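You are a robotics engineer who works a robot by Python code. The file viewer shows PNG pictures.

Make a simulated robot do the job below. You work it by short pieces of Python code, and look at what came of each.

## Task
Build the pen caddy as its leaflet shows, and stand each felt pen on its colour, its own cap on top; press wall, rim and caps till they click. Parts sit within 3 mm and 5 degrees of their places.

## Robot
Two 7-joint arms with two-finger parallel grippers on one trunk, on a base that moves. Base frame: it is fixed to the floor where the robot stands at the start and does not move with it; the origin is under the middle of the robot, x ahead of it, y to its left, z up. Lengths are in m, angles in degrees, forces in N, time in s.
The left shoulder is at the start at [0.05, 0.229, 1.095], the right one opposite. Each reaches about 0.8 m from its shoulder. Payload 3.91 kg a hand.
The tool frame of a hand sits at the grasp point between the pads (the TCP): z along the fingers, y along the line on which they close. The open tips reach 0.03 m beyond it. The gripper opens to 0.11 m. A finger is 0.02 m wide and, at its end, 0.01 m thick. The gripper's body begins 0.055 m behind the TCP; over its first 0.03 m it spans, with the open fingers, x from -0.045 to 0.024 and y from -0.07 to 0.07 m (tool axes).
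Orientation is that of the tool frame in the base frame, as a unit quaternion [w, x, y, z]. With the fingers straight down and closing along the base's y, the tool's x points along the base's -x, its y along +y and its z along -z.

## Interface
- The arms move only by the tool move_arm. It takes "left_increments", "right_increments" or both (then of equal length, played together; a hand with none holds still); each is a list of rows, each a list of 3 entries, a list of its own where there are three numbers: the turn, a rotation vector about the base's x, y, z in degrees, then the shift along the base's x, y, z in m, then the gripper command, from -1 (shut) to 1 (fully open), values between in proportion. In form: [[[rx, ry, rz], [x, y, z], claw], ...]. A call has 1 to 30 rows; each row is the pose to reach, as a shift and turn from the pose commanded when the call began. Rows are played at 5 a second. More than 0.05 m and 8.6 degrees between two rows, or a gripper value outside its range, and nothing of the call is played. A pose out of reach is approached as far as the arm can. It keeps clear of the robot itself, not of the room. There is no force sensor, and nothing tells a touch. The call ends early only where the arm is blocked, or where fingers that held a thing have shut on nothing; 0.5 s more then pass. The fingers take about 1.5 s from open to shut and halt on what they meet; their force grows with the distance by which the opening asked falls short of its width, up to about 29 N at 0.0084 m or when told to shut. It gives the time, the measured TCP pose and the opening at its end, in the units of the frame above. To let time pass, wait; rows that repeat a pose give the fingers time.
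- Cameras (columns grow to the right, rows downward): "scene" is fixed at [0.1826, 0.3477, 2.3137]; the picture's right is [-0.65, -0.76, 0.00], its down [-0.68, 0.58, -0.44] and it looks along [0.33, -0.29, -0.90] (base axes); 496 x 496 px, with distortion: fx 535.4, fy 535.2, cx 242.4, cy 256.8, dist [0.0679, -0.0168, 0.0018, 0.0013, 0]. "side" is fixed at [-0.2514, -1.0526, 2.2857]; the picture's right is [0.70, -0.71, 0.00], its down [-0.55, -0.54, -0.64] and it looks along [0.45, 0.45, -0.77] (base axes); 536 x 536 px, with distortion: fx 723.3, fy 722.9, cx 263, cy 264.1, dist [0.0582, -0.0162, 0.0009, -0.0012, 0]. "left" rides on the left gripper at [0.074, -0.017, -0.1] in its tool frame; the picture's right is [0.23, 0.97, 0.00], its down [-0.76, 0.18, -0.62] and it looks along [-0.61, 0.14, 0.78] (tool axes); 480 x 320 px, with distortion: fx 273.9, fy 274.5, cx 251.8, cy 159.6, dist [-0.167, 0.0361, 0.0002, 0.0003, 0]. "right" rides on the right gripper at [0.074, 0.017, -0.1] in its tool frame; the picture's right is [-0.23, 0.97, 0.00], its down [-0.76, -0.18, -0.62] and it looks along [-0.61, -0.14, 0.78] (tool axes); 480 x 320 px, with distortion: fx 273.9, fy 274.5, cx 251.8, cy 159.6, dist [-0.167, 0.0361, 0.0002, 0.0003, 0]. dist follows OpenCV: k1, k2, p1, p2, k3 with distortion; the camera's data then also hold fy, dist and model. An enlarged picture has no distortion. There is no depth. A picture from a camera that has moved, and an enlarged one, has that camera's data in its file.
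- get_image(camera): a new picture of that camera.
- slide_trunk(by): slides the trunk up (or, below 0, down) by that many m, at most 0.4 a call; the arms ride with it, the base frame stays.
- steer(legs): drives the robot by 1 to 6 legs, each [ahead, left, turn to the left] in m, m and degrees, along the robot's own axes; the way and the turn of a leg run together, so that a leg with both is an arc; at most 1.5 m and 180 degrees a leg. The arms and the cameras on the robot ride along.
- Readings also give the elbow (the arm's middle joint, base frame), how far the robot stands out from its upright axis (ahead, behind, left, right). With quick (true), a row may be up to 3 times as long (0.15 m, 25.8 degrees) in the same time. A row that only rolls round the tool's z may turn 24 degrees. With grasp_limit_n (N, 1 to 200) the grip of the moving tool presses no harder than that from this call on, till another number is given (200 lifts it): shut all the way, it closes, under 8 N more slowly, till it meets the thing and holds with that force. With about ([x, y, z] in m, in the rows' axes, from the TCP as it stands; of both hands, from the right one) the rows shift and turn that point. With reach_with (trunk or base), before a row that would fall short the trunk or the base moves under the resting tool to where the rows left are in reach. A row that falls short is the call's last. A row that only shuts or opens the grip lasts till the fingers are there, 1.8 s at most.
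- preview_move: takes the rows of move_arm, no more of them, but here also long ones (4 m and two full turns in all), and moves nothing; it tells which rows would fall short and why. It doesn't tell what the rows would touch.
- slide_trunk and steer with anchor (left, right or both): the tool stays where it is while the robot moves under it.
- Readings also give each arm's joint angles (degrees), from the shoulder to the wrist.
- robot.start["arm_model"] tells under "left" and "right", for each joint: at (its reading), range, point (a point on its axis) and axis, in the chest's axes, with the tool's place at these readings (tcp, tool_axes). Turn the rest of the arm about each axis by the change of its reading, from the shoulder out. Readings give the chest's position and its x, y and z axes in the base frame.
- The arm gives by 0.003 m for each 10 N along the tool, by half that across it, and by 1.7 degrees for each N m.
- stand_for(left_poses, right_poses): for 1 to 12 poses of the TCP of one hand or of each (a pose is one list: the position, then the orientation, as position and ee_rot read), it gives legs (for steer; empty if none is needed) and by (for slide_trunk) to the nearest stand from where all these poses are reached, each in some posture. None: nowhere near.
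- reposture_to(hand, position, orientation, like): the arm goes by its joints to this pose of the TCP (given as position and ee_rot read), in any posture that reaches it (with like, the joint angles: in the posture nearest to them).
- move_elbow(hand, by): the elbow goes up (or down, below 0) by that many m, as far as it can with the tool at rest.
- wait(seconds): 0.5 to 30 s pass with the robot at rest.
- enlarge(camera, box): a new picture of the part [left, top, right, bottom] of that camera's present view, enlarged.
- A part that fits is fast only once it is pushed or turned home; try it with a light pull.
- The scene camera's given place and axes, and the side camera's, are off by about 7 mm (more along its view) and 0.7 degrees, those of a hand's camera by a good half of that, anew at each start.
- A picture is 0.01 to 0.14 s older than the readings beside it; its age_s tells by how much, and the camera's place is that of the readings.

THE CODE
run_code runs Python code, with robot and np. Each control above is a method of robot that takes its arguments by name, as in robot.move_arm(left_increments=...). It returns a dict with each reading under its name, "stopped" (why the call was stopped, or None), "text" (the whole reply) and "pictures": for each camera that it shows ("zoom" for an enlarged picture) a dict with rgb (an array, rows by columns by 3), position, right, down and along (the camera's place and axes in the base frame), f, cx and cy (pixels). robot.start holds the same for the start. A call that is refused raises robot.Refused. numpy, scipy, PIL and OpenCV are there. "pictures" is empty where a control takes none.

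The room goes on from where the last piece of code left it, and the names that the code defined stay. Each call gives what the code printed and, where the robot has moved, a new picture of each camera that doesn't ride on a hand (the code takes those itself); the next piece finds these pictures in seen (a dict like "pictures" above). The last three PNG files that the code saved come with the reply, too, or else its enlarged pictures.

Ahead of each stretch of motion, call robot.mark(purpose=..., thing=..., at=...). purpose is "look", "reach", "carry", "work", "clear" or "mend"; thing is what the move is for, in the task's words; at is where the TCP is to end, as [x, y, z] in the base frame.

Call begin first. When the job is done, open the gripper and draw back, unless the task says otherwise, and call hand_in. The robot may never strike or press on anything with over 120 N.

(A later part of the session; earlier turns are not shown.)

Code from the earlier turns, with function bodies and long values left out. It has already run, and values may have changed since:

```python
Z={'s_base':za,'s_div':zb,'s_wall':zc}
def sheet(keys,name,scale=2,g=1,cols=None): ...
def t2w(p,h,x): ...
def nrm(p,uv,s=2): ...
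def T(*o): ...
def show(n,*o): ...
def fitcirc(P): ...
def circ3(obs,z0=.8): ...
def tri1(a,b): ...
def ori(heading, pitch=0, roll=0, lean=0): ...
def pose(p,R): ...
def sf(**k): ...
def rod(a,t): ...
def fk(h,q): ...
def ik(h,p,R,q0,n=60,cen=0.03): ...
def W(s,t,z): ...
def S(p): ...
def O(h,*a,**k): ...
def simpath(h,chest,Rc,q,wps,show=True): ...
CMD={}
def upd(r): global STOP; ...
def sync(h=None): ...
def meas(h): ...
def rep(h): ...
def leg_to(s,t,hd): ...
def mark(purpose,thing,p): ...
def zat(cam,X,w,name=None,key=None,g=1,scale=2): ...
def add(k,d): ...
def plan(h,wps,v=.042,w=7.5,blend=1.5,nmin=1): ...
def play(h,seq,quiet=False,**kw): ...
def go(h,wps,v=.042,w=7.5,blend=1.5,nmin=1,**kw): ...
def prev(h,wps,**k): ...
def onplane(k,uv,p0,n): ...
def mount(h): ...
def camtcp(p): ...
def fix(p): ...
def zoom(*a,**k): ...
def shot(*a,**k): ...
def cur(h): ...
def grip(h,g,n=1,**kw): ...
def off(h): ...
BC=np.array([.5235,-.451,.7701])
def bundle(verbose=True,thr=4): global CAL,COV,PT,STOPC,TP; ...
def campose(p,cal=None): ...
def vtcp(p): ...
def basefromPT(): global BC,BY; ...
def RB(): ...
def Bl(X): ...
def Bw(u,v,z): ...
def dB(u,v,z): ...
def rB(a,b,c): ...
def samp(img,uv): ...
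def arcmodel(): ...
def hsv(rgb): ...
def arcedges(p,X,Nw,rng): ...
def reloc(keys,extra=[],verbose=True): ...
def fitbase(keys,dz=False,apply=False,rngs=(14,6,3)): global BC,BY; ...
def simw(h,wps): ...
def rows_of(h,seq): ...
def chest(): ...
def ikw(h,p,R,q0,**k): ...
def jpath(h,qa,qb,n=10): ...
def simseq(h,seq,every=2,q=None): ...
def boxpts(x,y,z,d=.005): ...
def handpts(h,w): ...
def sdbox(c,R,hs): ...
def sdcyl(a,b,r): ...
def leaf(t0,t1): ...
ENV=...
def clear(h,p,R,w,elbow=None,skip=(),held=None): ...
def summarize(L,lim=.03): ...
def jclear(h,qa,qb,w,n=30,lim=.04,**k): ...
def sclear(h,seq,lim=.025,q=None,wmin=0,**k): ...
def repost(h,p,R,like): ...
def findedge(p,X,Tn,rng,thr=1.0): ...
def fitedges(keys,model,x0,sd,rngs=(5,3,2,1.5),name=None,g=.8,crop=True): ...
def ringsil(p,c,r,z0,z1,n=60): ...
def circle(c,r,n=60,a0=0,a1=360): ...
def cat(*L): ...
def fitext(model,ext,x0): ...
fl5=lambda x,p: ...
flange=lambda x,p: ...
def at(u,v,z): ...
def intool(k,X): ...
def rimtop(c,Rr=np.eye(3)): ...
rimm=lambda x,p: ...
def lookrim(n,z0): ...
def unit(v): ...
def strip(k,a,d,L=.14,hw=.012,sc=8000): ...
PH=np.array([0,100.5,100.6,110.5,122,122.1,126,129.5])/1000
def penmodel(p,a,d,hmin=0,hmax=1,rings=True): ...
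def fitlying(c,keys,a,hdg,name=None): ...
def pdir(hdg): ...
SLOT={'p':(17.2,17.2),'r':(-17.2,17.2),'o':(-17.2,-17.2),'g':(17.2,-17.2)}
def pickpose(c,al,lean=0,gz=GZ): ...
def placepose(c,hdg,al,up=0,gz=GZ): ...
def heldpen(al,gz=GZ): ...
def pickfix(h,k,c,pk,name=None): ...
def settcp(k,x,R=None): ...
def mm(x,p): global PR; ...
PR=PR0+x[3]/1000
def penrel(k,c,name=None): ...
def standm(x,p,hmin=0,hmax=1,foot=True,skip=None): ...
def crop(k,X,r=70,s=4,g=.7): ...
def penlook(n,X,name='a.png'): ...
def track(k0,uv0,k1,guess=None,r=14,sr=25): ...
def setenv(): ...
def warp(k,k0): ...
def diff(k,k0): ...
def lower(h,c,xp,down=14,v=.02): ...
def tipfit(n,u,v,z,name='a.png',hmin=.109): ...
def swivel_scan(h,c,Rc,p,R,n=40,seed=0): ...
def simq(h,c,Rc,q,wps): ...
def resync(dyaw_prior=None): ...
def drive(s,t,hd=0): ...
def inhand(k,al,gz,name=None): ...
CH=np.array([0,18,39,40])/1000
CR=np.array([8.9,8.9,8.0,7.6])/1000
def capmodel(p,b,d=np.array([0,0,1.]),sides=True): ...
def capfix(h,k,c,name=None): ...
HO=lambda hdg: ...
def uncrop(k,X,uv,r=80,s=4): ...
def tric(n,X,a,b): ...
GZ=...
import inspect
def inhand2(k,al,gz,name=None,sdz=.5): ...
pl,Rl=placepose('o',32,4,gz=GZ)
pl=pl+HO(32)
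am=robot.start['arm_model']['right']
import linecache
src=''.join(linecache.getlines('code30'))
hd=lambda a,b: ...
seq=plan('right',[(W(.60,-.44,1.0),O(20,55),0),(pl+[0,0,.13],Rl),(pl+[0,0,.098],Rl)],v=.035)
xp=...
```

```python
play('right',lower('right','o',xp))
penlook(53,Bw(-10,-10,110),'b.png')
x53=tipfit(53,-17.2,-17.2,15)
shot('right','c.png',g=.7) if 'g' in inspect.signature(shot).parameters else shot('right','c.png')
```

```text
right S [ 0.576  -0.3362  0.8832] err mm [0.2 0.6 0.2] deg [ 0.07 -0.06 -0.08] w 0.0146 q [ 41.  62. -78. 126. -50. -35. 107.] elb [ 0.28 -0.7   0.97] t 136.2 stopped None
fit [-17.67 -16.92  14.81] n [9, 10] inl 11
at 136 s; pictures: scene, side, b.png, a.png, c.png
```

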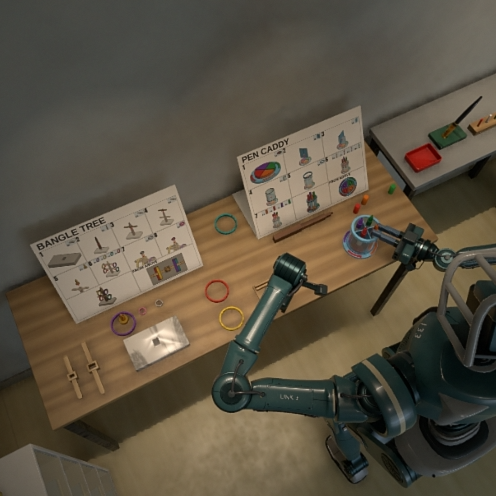

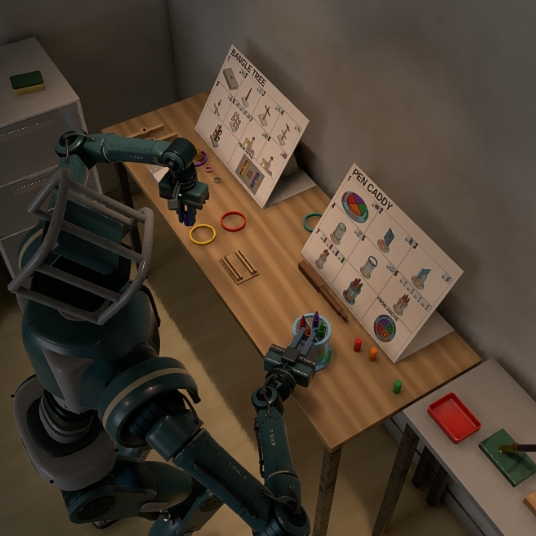

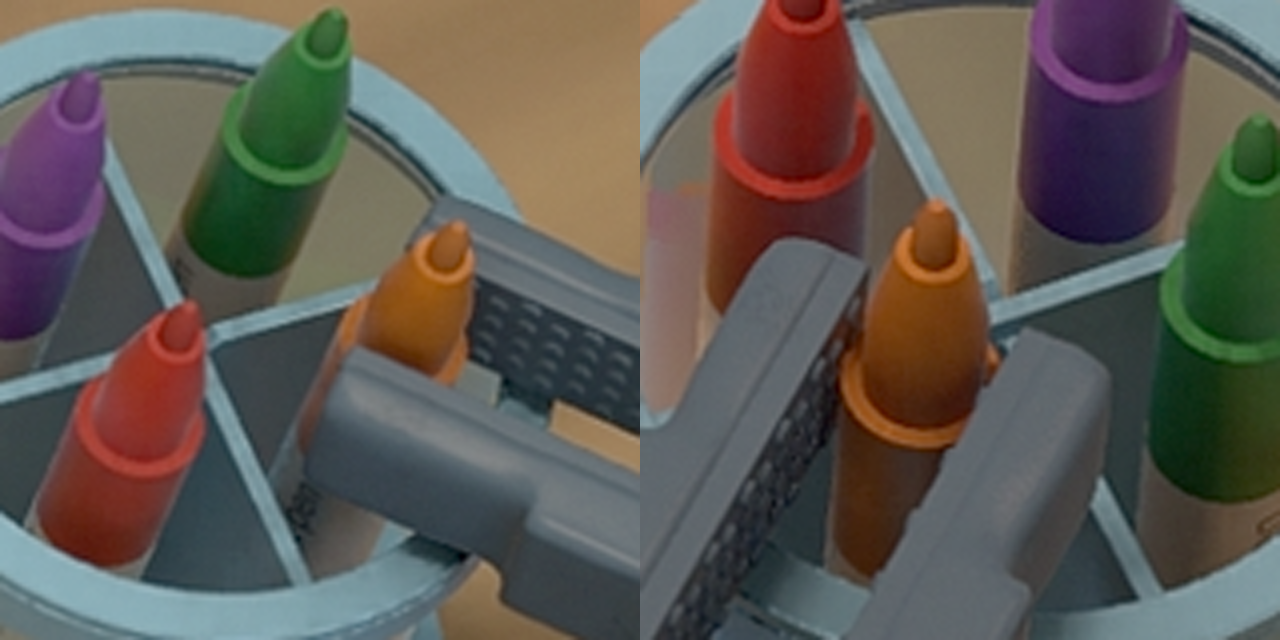

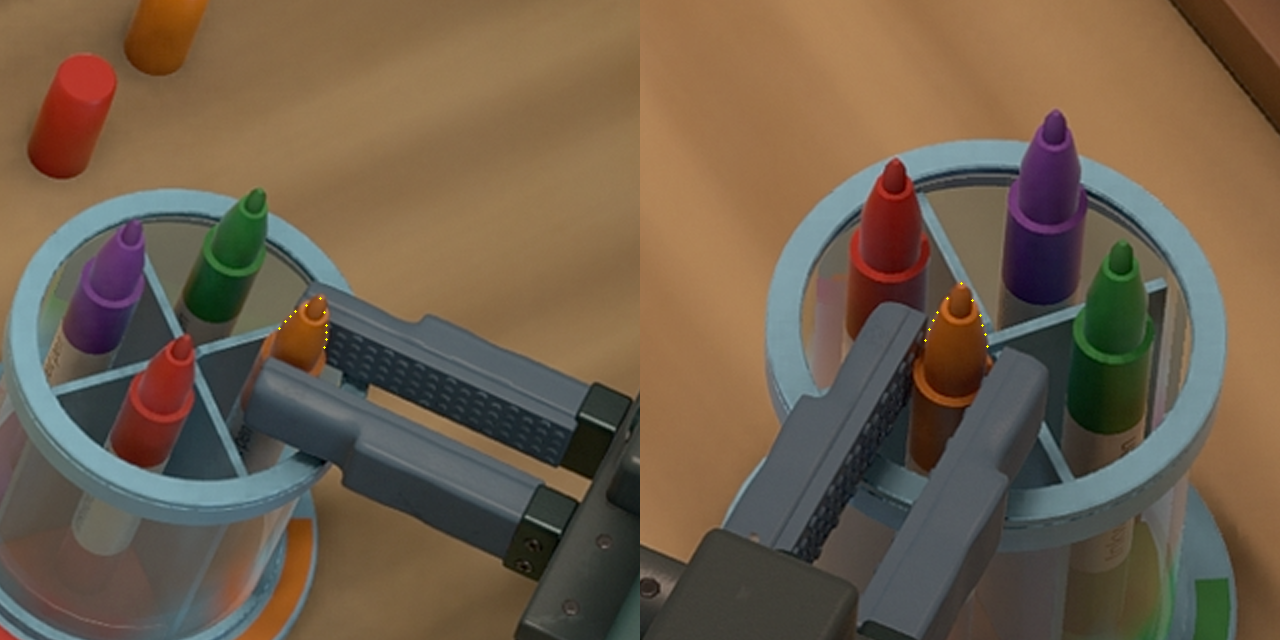

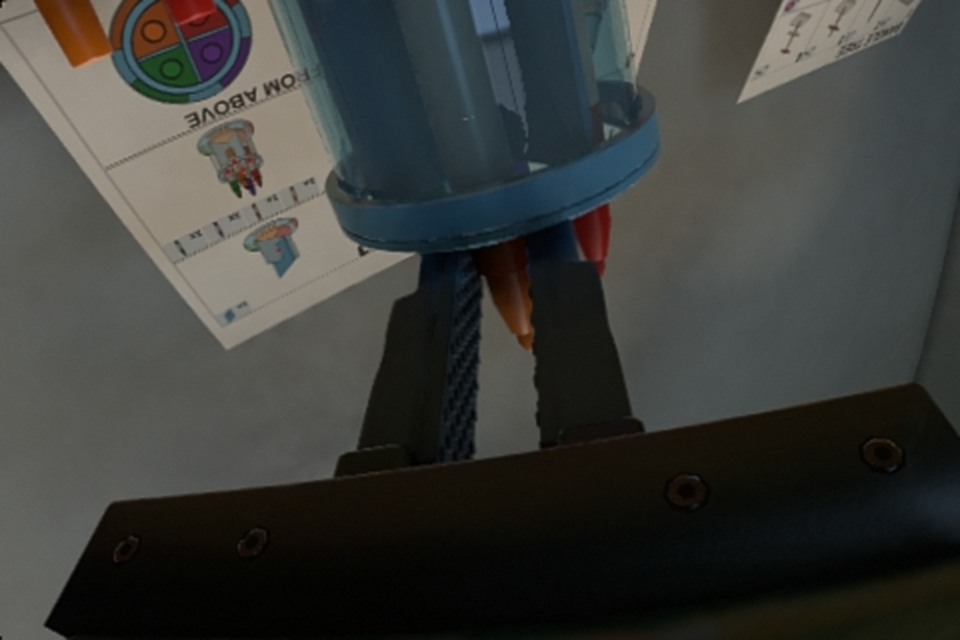

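```python
p,R,_=CMD['right']
go('right',[(p+dB(.4,-.2,-5.3),R)],v=.004)
penlook(54,Bw(-10,-10,110),'b.png')
x54=tipfit(54,-17.2,-17.2,10.5)
fitbase(['s54','d54'])
zoom('right',[115,0,385,180],key='r54'); sheet(['r52','r54'],'c.png',scale=1,g=.6,cols=2)
```

```text
right S [ 0.5758 -0.3365  0.8791] err mm [-0.4  0.6  1.4] deg [ 0.15 -0.04 -0.  ] w 0.0146 q [ 40.  62. -78. 125. -51. -35. 108.] elb [ 0.28 -0.7   0.97] t 137.0 stopped None
fit [-17.69 -17.16  11.04] n [8, 10] inl 14
base shift (u,v,z) mm [0.03 0.07 0.  ] yaw -0.06 n [69, 25] med px 0.26
at 137 s; pictures: scene, side, b.png, a.png, c.png
```

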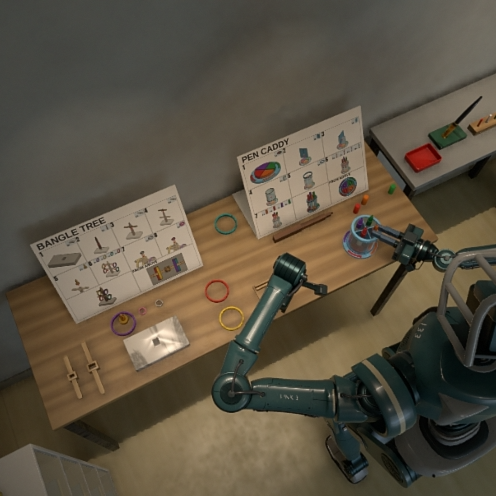

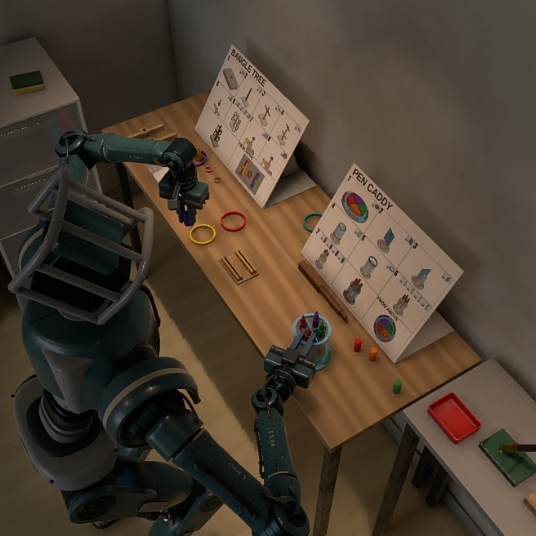

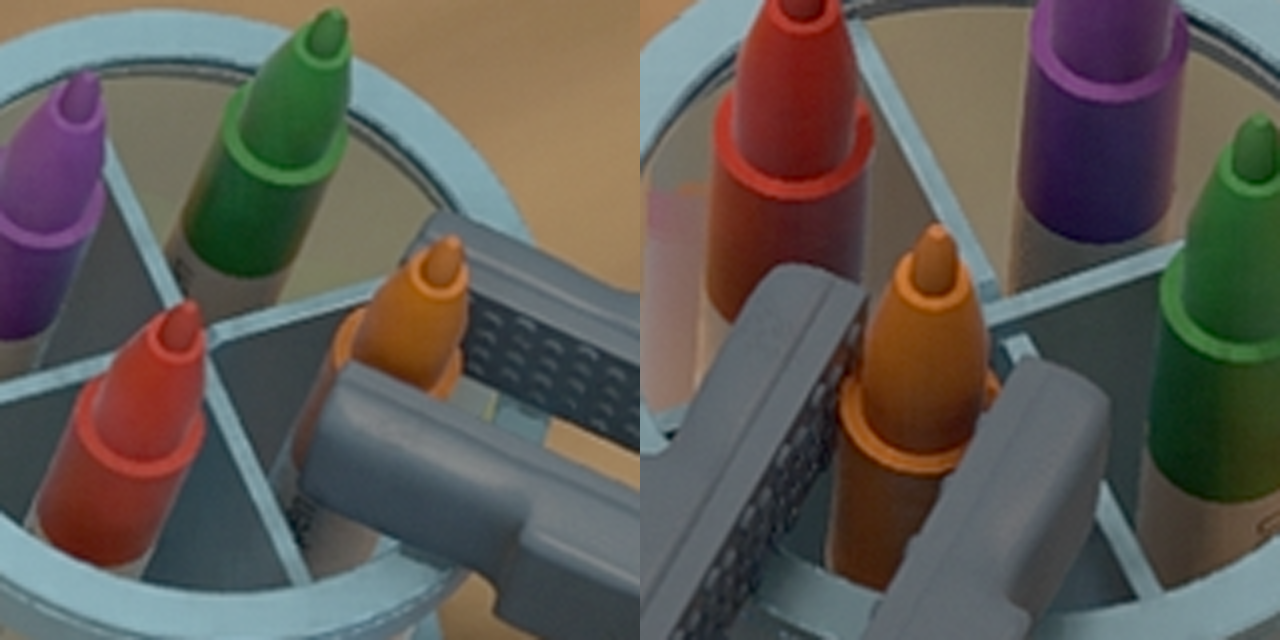

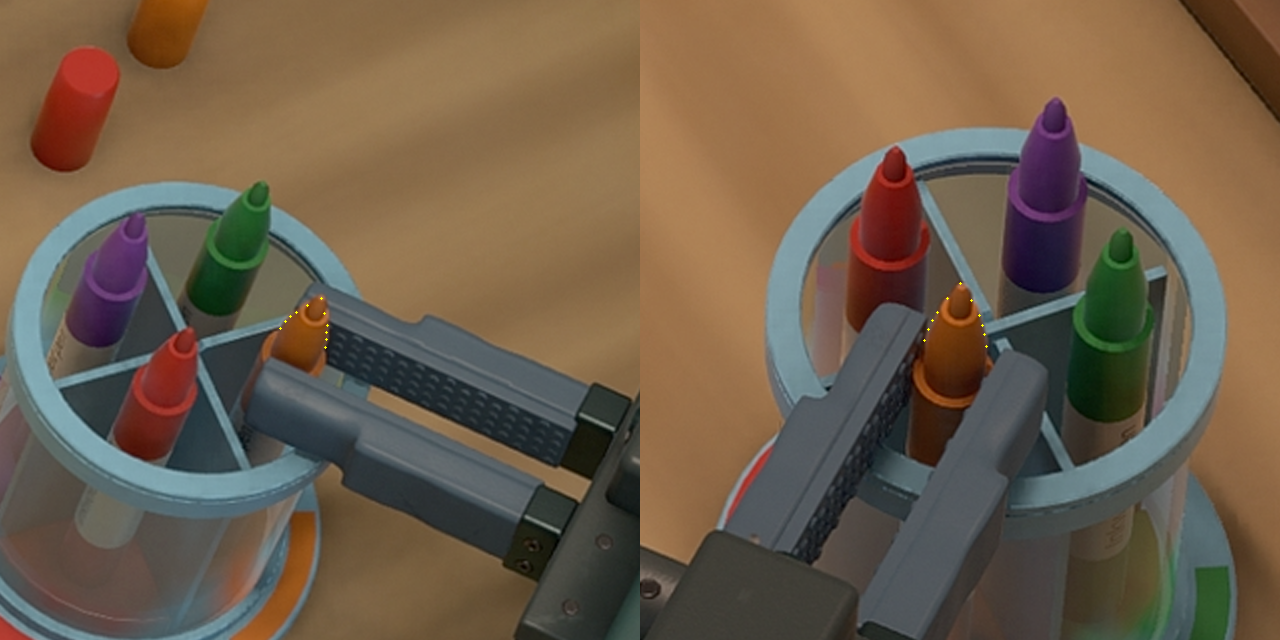

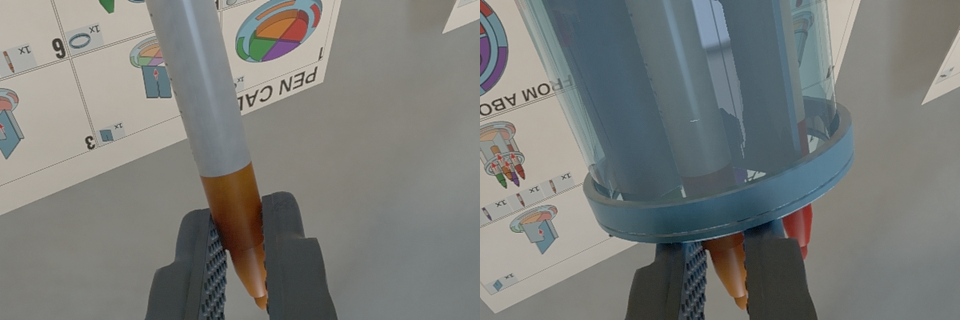

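```python
for c in 'prg': tipfit(54,*SLOT[c],10.5,name=None)
for i in range(3):
    penlook(55,Bw(-10,-10,110),'b.png'); tipfit(55,-17.2,-17.2,10.5,name=None)
```

```text
fit [17.7  16.59 11.28] n [11, 11] inl 21
fit [-16.39  17.42  10.72] n [7, 11] inl 14
fit [ 16.98 -16.82   9.66] n [8, 10] inl 12
fit [-17.71 -17.18  11.07] n [8, 10] inl 13
fit [-17.71 -17.15  11.04] n [8, 10] inl 12
fit [-17.68 -17.17  11.04] n [8, 10] inl 13
at 137 s; pictures: b.png
```

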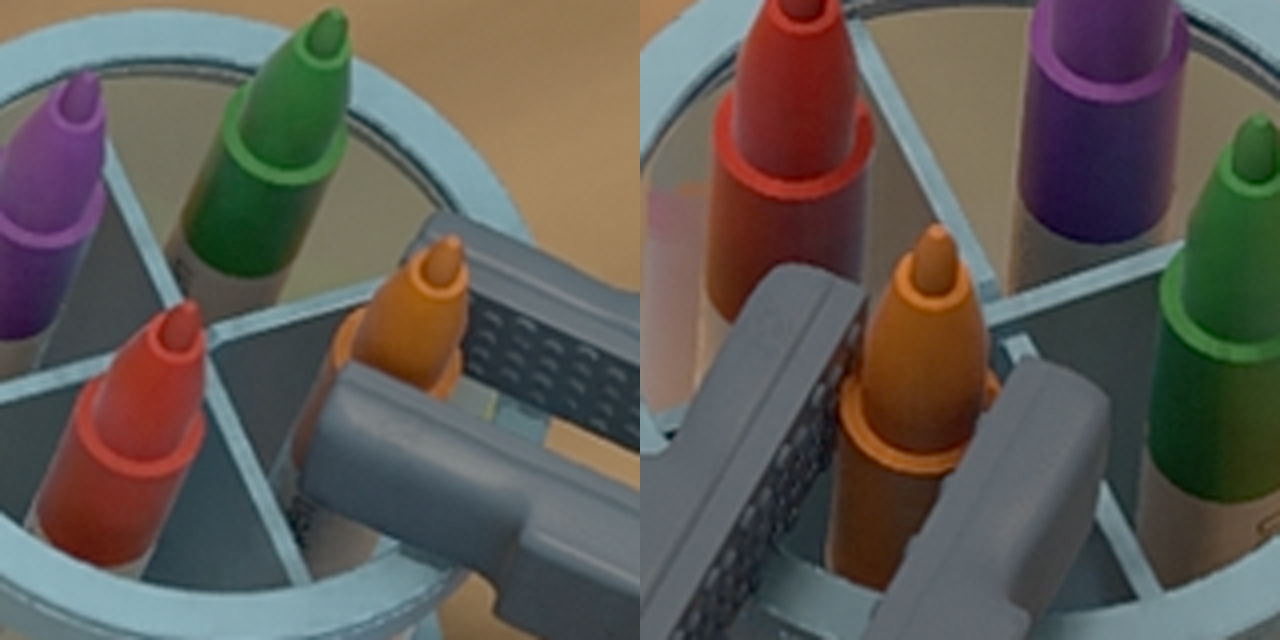

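```python
p,R,_=CMD['right']
back=p-.015*pdir(32)+[0,0,.03]
mark('clear','orange felt pen',back+[0,0,.04])
grip('right',.027)
penlook(56,Bw(-10,-10,110),'b.png')
x56=tipfit(56,-17.2,-17.2,10.5)
fitbase(['s56','d56'])
```

```text
right S [ 0.5766 -0.3379  0.8789] err mm [ 0.  -0.9  1.2] deg [ 0.15 -0.04 -0.  ] w 0.0268 q [ 40.  62. -78. 125. -51. -35. 108.] elb [ 0.28 -0.7   0.97] t 137.6 stopped None
fit [-17.68 -17.    10.88] n [10, 10] inl 14
base shift (u,v,z) mm [0.03 0.07 0.  ] yaw -0.05 n [69, 25] med px 0.26
at 138 s; pictures: scene, side, b.png, a.png
```

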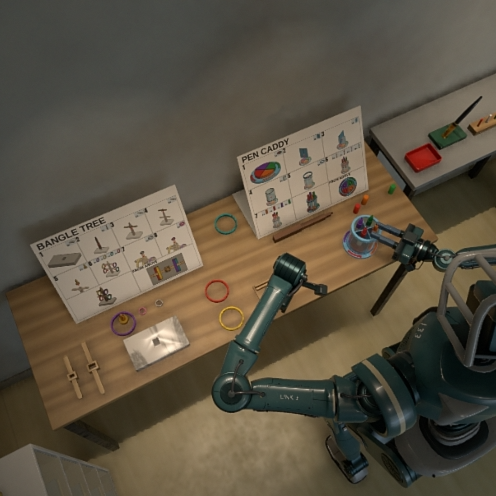

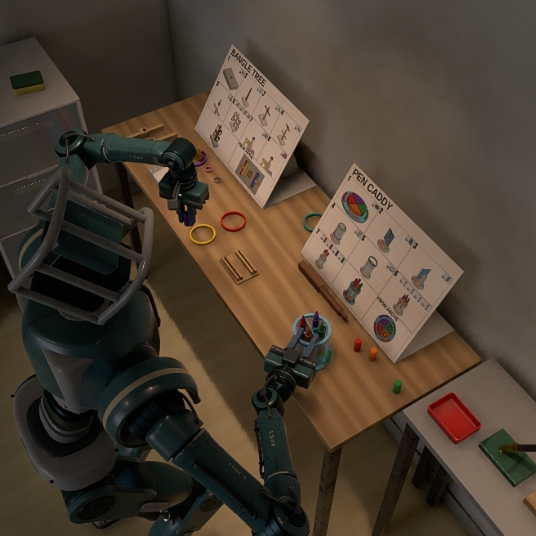

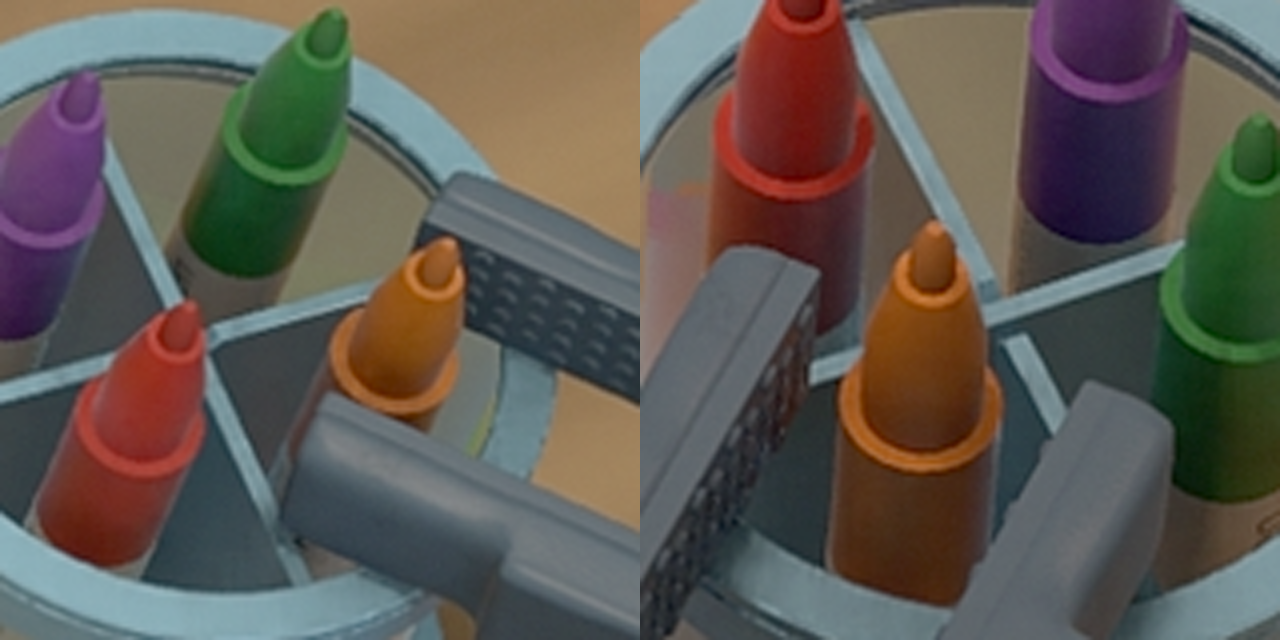

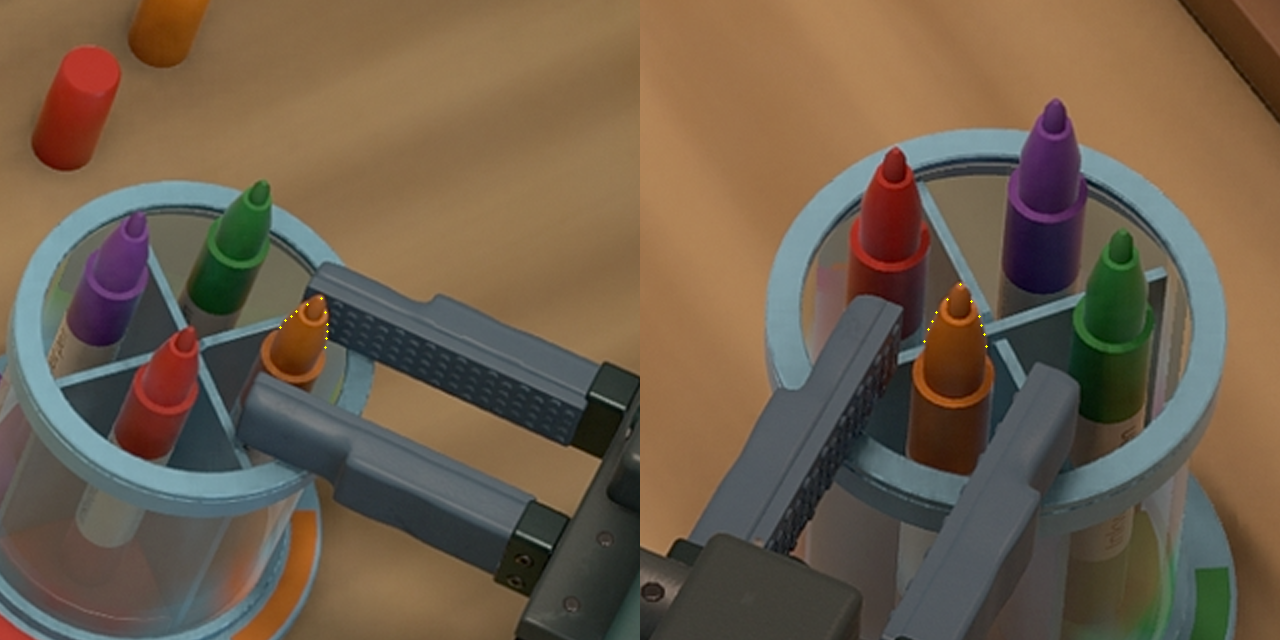

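```python
ENV['ostand']=None; setenv()
CZ=.002
cappk=lambda c: np.r_[PT[c+'cap'][:2],.8019+CZ]
p,R,_=CMD['right']
gp=cappk('g')
seq1=plan('right',[(p-.016*pdir(32)+[0,0,.03],R),(p-.02*pdir(32)+[0,0,.07],R)],v=.025)
q=sclear('right',seq1,lim=.02)
wp=[(p-.016*pdir(32)+[0,0,.03],R),(p-.02*pdir(32)+[0,0,.075],R),(W(.60,-.45,.96),O(32,62),.03),(gp+[0,0,.10],O(35,5),.034),(gp+[0,0,.045],O(35),.034)]
seq=plan('right',wp,v=.035)
q=sclear('right',seq,lim=.04)
print(robot.preview_move(right_increments=rows_of('right',seq))['text'])
for c in 'gor':
    for hg in (35,50,65,80):
        print(c,hg,end=' '); sclear('right',[(cappk(c)+[0,0,z],O(hg),.032) for z in (.1,.05,0)],q=q,lim=.03,skip=(c+'cap','table'))
for c in 'gor':
    print('place',c,end=' '); sclear('right',[(Bw(*SLOT[c],152+z),O(35),.02) for z in (60,30,0)],q=q,lim=.03,skip=(c+'stand',))
```

```text
end q [ 45.  70. -74. 137. -34. -35.  98.] worst ik 0.0
   ('finger', 'caddy') 3.9 mm at 0/4
   ('finger', 'rstand') 15.7 mm at 0/4
   ('finger', 'gstand') 17.7 mm at 0/4
   ('finger', 'ostand') 4.1 mm at 0/4
end q [ 85.  33. -91.  51.  89. -84. -17.] worst ik 0.0
   ('finger', 'caddy') 5.7 mm at 0/16
   ('finger', 'gcap') 20.9 mm at 16/16
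   ('finger', 'rstand') 16.6 mm at 0/16
   ('finger', 'gstand') 18.7 mm at 0/16
   ('finger', 'ostand') 4.2 mm at 0/16
every row is in reach
g 35 end q [ 80.  31. -91.  47.  88. -80. -18.] worst ik 0.0
g 50 end q [ 80.  31. -91.  47.  88. -80. -33.] worst ik 0.0
g 65 end q [ 80.  31. -91.  47.  88. -80. -48.] worst ik 0.0
g 80 end q [ 80.  31. -91.  47.  88. -80. -63.] worst ik 0.0
o 35 end q [ 81.  21. -91.  47.  87. -81.  -8.] worst ik 0.0
   ('finger', 'leaf1') 15.3 mm at 2/2
   ('finger', 'rcap') 5.5 mm at 2/2
o 50 end q [ 81.  21. -91.  47.  87. -81. -23.] worst ik 0.0
   ('finger', 'leaf1') 12.6 mm at 2/2
   ('finger', 'rcap') 6.1 mm at 2/2
   ('body', 'leaf1') 27.2 mm at 2/2
o 65 end q [ 81.  21. -91.  47.  87. -81. -38.] worst ik 0.0
   ('finger', 'leaf1') 11.4 mm at 2/2
   ('finger', 'rcap') 11.9 mm at 2/2
   ('body', 'leaf1') 24.5 mm at 2/2
o 80 end q [ 81.  21. -91.  47.  87. -81. -53.] worst ik 0.0
   ('finger', 'leaf1') 11.8 mm at 2/2
   ('finger', 'rcap') 19.1 mm at 2/2
   ('body', 'leaf1') 25.5 mm at 2/2
r 35 end q [ 81.  19. -92.  53.  86. -81.  -1.] worst ik 0.0
   ('finger', 'leaf1') 29.6 mm at 2/2
   ('finger', 'ocap') 5.5 mm at 2/2
   ('body', 'caddy') 13.2 mm at 2/2
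r 50 end q [ 81.  19. -92.  53.  86. -81. -16.] worst ik 0.0
   ('finger', 'leaf1') 26.7 mm at 2/2
   ('finger', 'ocap') 6.1 mm at 2/2
   ('body', 'caddy') 13.2 mm at 2/2
   ('body', 'gstand') 29.7 mm at 1/2
r 65 end q [ 81.  19. -92.  53.  86. -81. -31.] worst ik 0.0
   ('finger', 'leaf1') 25.4 mm at 2/2
   ('finger', 'ocap') 11.9 mm at 2/2
   ('body', 'caddy') 16.3 mm at 2/2
r 80 end q [ 81.  19. -92.  53.  86. -81. -46.] worst ik 0.0
   ('finger', 'leaf1') 25.9 mm at 2/2
   ('finger', 'ocap') 19.1 mm at 2/2
   ('body', 'caddy') 12.7 mm at 2/2
place g end q [ 94.  31. -92.  87.  93. -90.  22.] worst ik 0.0
   ('finger', 'caddy') 26.8 mm at 2/2
   ('finger', 'pstand') 7.2 mm at 2/2
   ('finger', 'rstand') 19.4 mm at 2/2
   ('finger', 'ostand') 7.1 mm at 2/2
place o end q [ 94.  33. -92.  96.  93. -90.  28.] worst ik 0.0
   ('finger', 'caddy') 26.8 mm at 2/2
   ('finger', 'rstand') 7.2 mm at 2/2
   ('finger', 'gstand') 7.1 mm at 2/2
place r end q [ 94.  27. -92.  92.  93. -90.  30.] worst ik 0.0
   ('finger', 'caddy') 26.8 mm at 2/2
   ('finger', 'pstand') 7.1 mm at 2/2
   ('finger', 'gstand') 19.4 mm at 2/2
   ('finger', 'ostand') 7.2 mm at 2/2
at 138 s; pictures: scene, side
```

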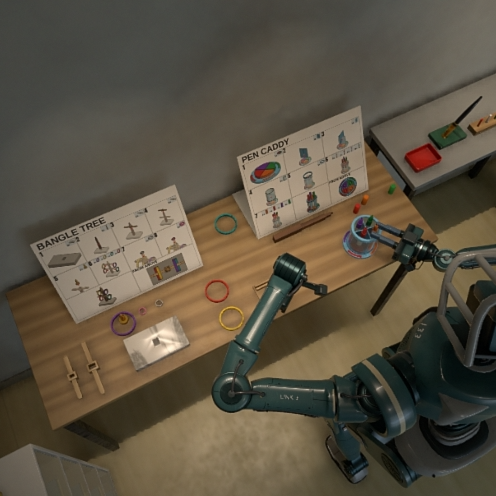

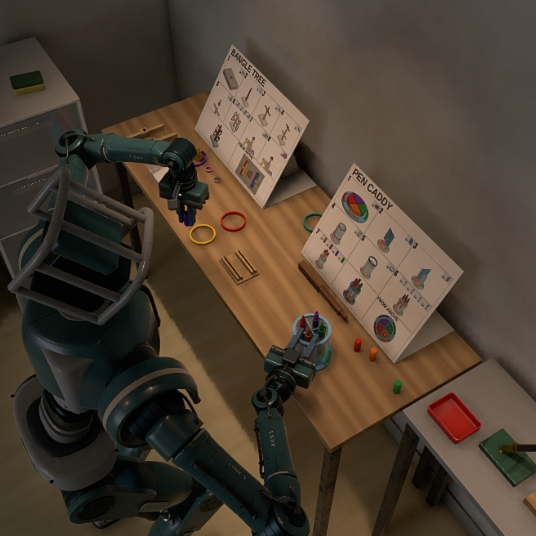

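```python
play('right',seq1)
mark('reach','green cap',gp)
seq=plan('right',[(W(.59,-.44,.96),O(28,60),.03),(gp+[0,0,.10],O(35,5),.034),(gp+[0,0,.045],O(35),.034)],v=.04)
sclear('right',seq,lim=.04)
play('right',seq)
zat('right',gp-[0,0,.02],96,key='r57'); dv=capfix('right','r57','g',name='a.png')
penlook(57,Bw(0,0,120),'b.png')
for c in 'prog': tipfit(57,*SLOT[c],10.5,name=None)
fitbase(['s57','d57'])
```

```text
right S [ 0.5586 -0.3483  0.9475] err mm [-0.9 -0.5 -0.2] deg [ 0.07 -0.06 -0.08] w 0.0268 q [ 47.  70. -76. 137. -34. -36.  98.] elb [ 0.27 -0.72  1.01] t 139.1 stopped None
end q [ 84.  33. -89.  51.  88. -85. -17.] worst ik 0.0
   ('finger', 'gcap') 20.9 mm at 14/14
   ('finger', 'ostand') 28.9 mm at 0/14
right S [ 0.7337 -0.5052  0.8489] err mm [-0.5 -0.7  0. ] deg [ 0.07  0.25 -0.17] w 0.0329 q [ 87.  32. -97.  50.  94. -82. -17.] elb [ 0.45 -0.58  1.08] t 142.4 stopped None
fit [-0.38 -0.06 -0.1 ] n [46] inl 38
cap [-0.3545 -0.153  -0.1042]
fit [17.7  16.63 11.23] n [11, 11] inl 20
fit [-16.42  17.45  10.83] n [8, 9] inl 15
fit [-17.58 -16.6   10.25] n [10, 9] inl 15
fit [ 16.94 -16.88   9.85] n [8, 10] inl 13
base shift (u,v,z) mm [-0.  0.  0.] yaw 0.02 n [70, 63] med px 0.27
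at 142 s; pictures: scene, side, a.png, b.png
```

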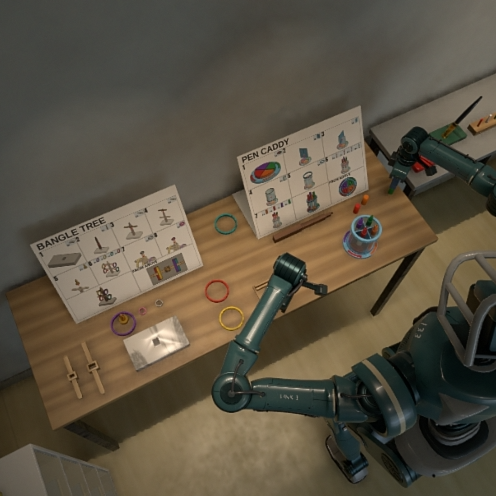

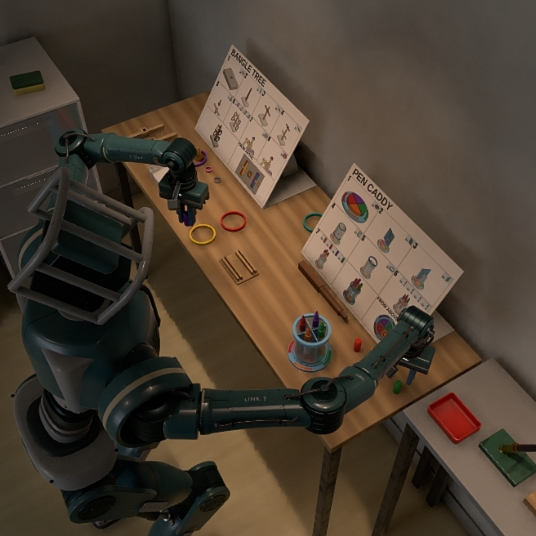

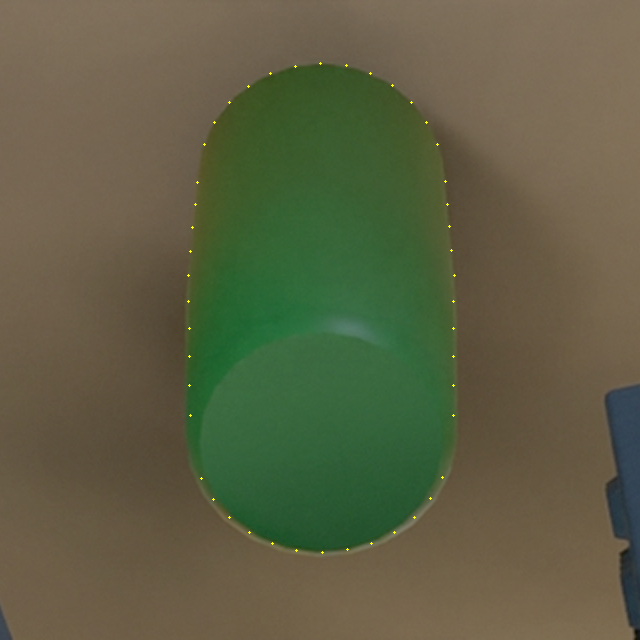

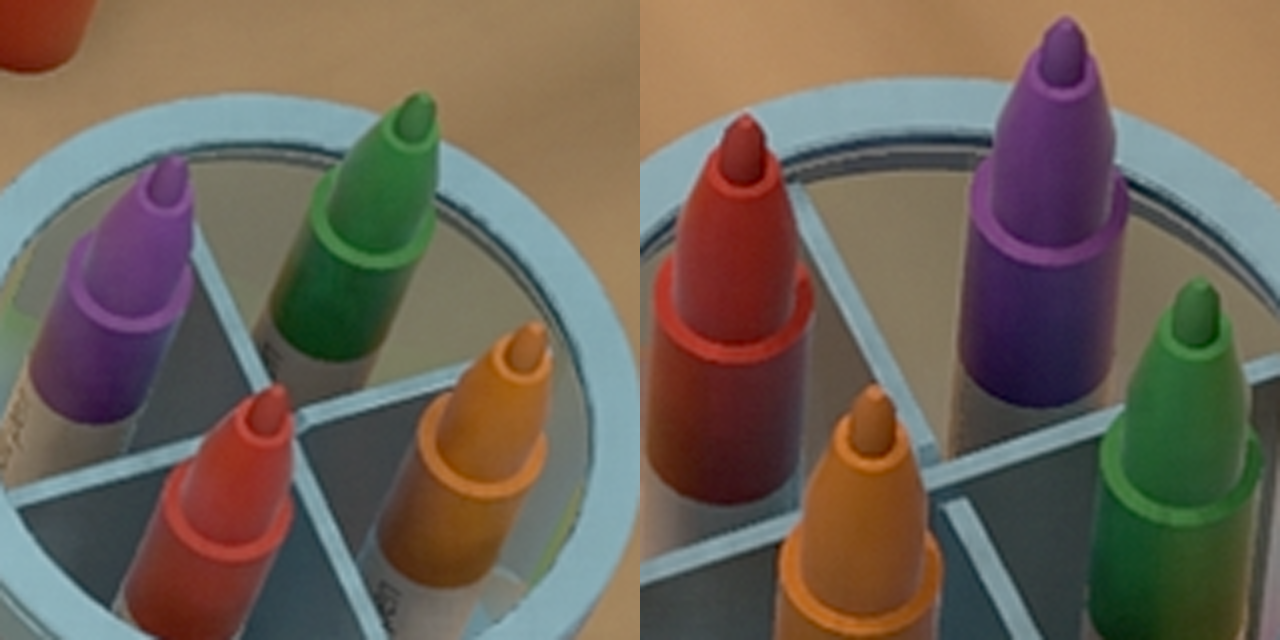

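```python
for n in ('CAPP','PROF','CPROF','CAPR','PENP'):
    if n in globals(): print(n,globals()[n])
print([k for k in Z if Z[k]['cam']=='left'][-6:])
sheet(['l43_a'],'a.png',g=.6)
```

```text
['l1_b', 'l1_c', 'l41_a', 'l41_b', 'l42_a', 'l43_a']
at 142 s; pictures: a.png
```

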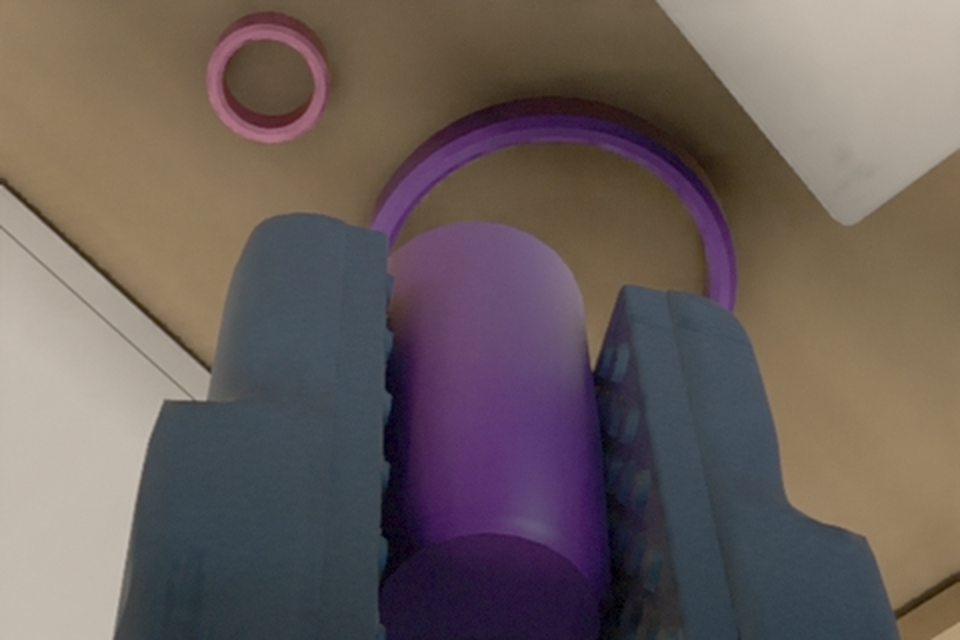

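```python
print(np.array(CH)*1000,np.array(CR)*1000); print(np.array(PH)*1000,np.array(PR)*1000)
```

```text
[ 0. 18. 39. 40.] [8.9 8.9 8.  7.6]
[  0.  100.5 100.6 110.5 122.  122.1 126.  129.5] [7.9655 7.9655 6.0655 6.0655 3.4655 2.3655 2.3655 0.7655]
at 142 s; pictures: none, as the robot has not moved
```

```python
CZ=-.0055
gp=cappk('g')
mark('reach','green cap',gp)
go('right',[(gp+dv,O(35),.03)],v=.025)
grip('right',0,grasp_limit_n=25)
zoom('right',[180,70,315,160],key='r58')
sheet(['r58'],'a.png',g=.6)
```

```text
right S [ 0.7337 -0.5043  0.7961] err mm [ 0.   0.2 -0.2] deg [-0.04  0.23 -0.17] w 0.03 q [ 82.  31. -96.  47.  92. -78. -18.] elb [ 0.45 -0.57  1.05] t 143.7 stopped None
right S [ 0.7337 -0.5043  0.7961] err mm [ 0.   0.2 -0.2] deg [-0.02  0.11 -0.17] w 0.0169 q [ 82.  31. -96.  47.  92. -78. -18.] elb [ 0.45 -0.57  1.05] t 144.5 stopped None
at 145 s; pictures: scene, side, a.png
```

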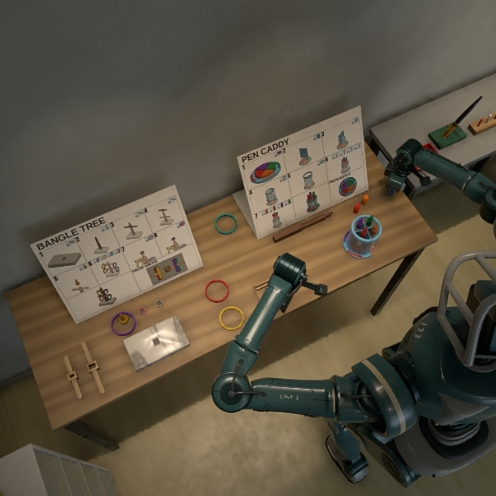

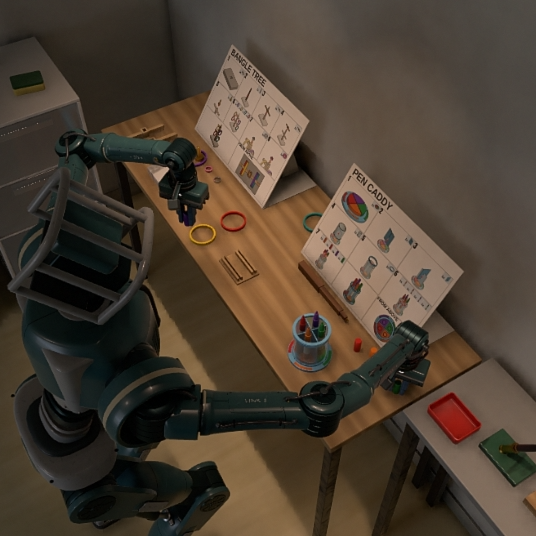

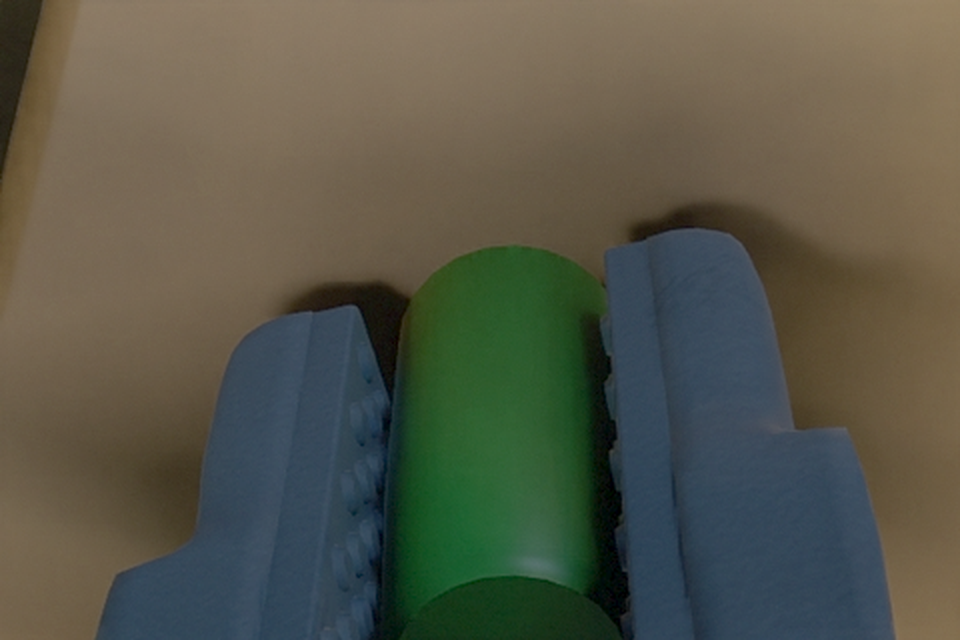

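```python
PXY={'p':(17.7,16.6),'r':(-16.4,17.4),'o':(-17.6,-16.7),'g':(16.95,-16.85)}
MOUTH=.0342
heldcap=(np.array([[0,0,z] for z in(0,.01,.02,.0255)]),.009)
caph=lambda c,zm: Bw(*PXY[c],zm)+[0,0,MOUTH]
p0=CMD['right'][0]
seq=plan('right',[(p0+W(-.005,0,.13),O(35),0),(caph('g',200)+W(.03,-.05,0),),(caph('g',190),),(caph('g',155),)],v=.04)
sclear('right',seq,lim=.04,held=heldcap,wmin=.017)
zoom('left',[190,70,325,160],key='l58'); sheet(['l43_a','l58'],'a.png',scale=1,g=.6,cols=2)
```

```text
end q [100.  30. -94.  86.  98. -92.  21.] worst ik 0.0
   ('finger', 'table') 15.1 mm at 0/11
   ('finger', 'gcap') -0.6 mm at 0/11
   ('finger', 'pstand') 22.5 mm at 11/11
   ('finger', 'rstand') 30.7 mm at 11/11
   ('finger', 'gstand') 21.2 mm at 11/11
   ('finger', 'ostand') 22.5 mm at 11/11
   ('held', 'table') 8.6 mm at 0/11
   ('held', 'gcap') -17.1 mm at 0/11
   ('held', 'pstand') 26.2 mm at 11/11
   ('held', 'rstand') 37.7 mm at 11/11
   ('held', 'gstand') 14.7 mm at 11/11
   ('held', 'ostand') 26.3 mm at 11/11
at 145 s; pictures: a.png
```

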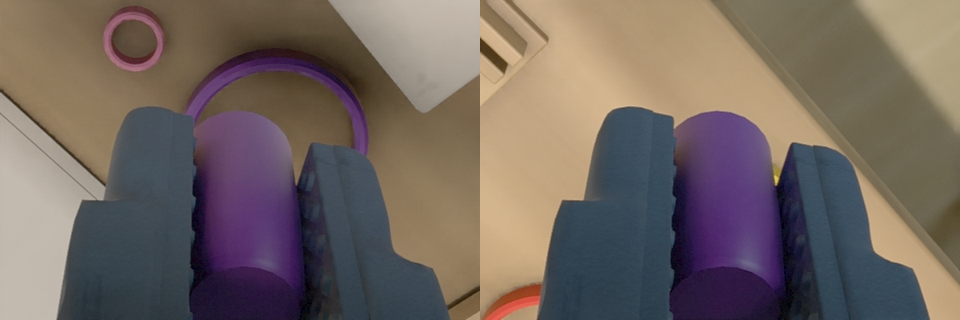

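```python
ENV.pop('gcap',None)
mark('carry','green cap',caph('g',110.2))
play('right',seq)
zoom('right',[160,30,325,140],key='r59'); sheet(['r59'],'b.png',g=.7)
shot('right','c.png')
penlook(59,Bw(17,-17,140),'a.png')
```

```text
right S [ 0.6311 -0.3281  0.9579] err mm [-0.2 -0.2 -1.6] deg [ 0.07  0.25 -0.17] w 0.0169 q [100.  30. -94.  86.  98. -91.  21.] elb [ 0.45 -0.56  1.14] t 147.3 stopped None
at 147 s; pictures: scene, side, b.png, c.png, a.png
```

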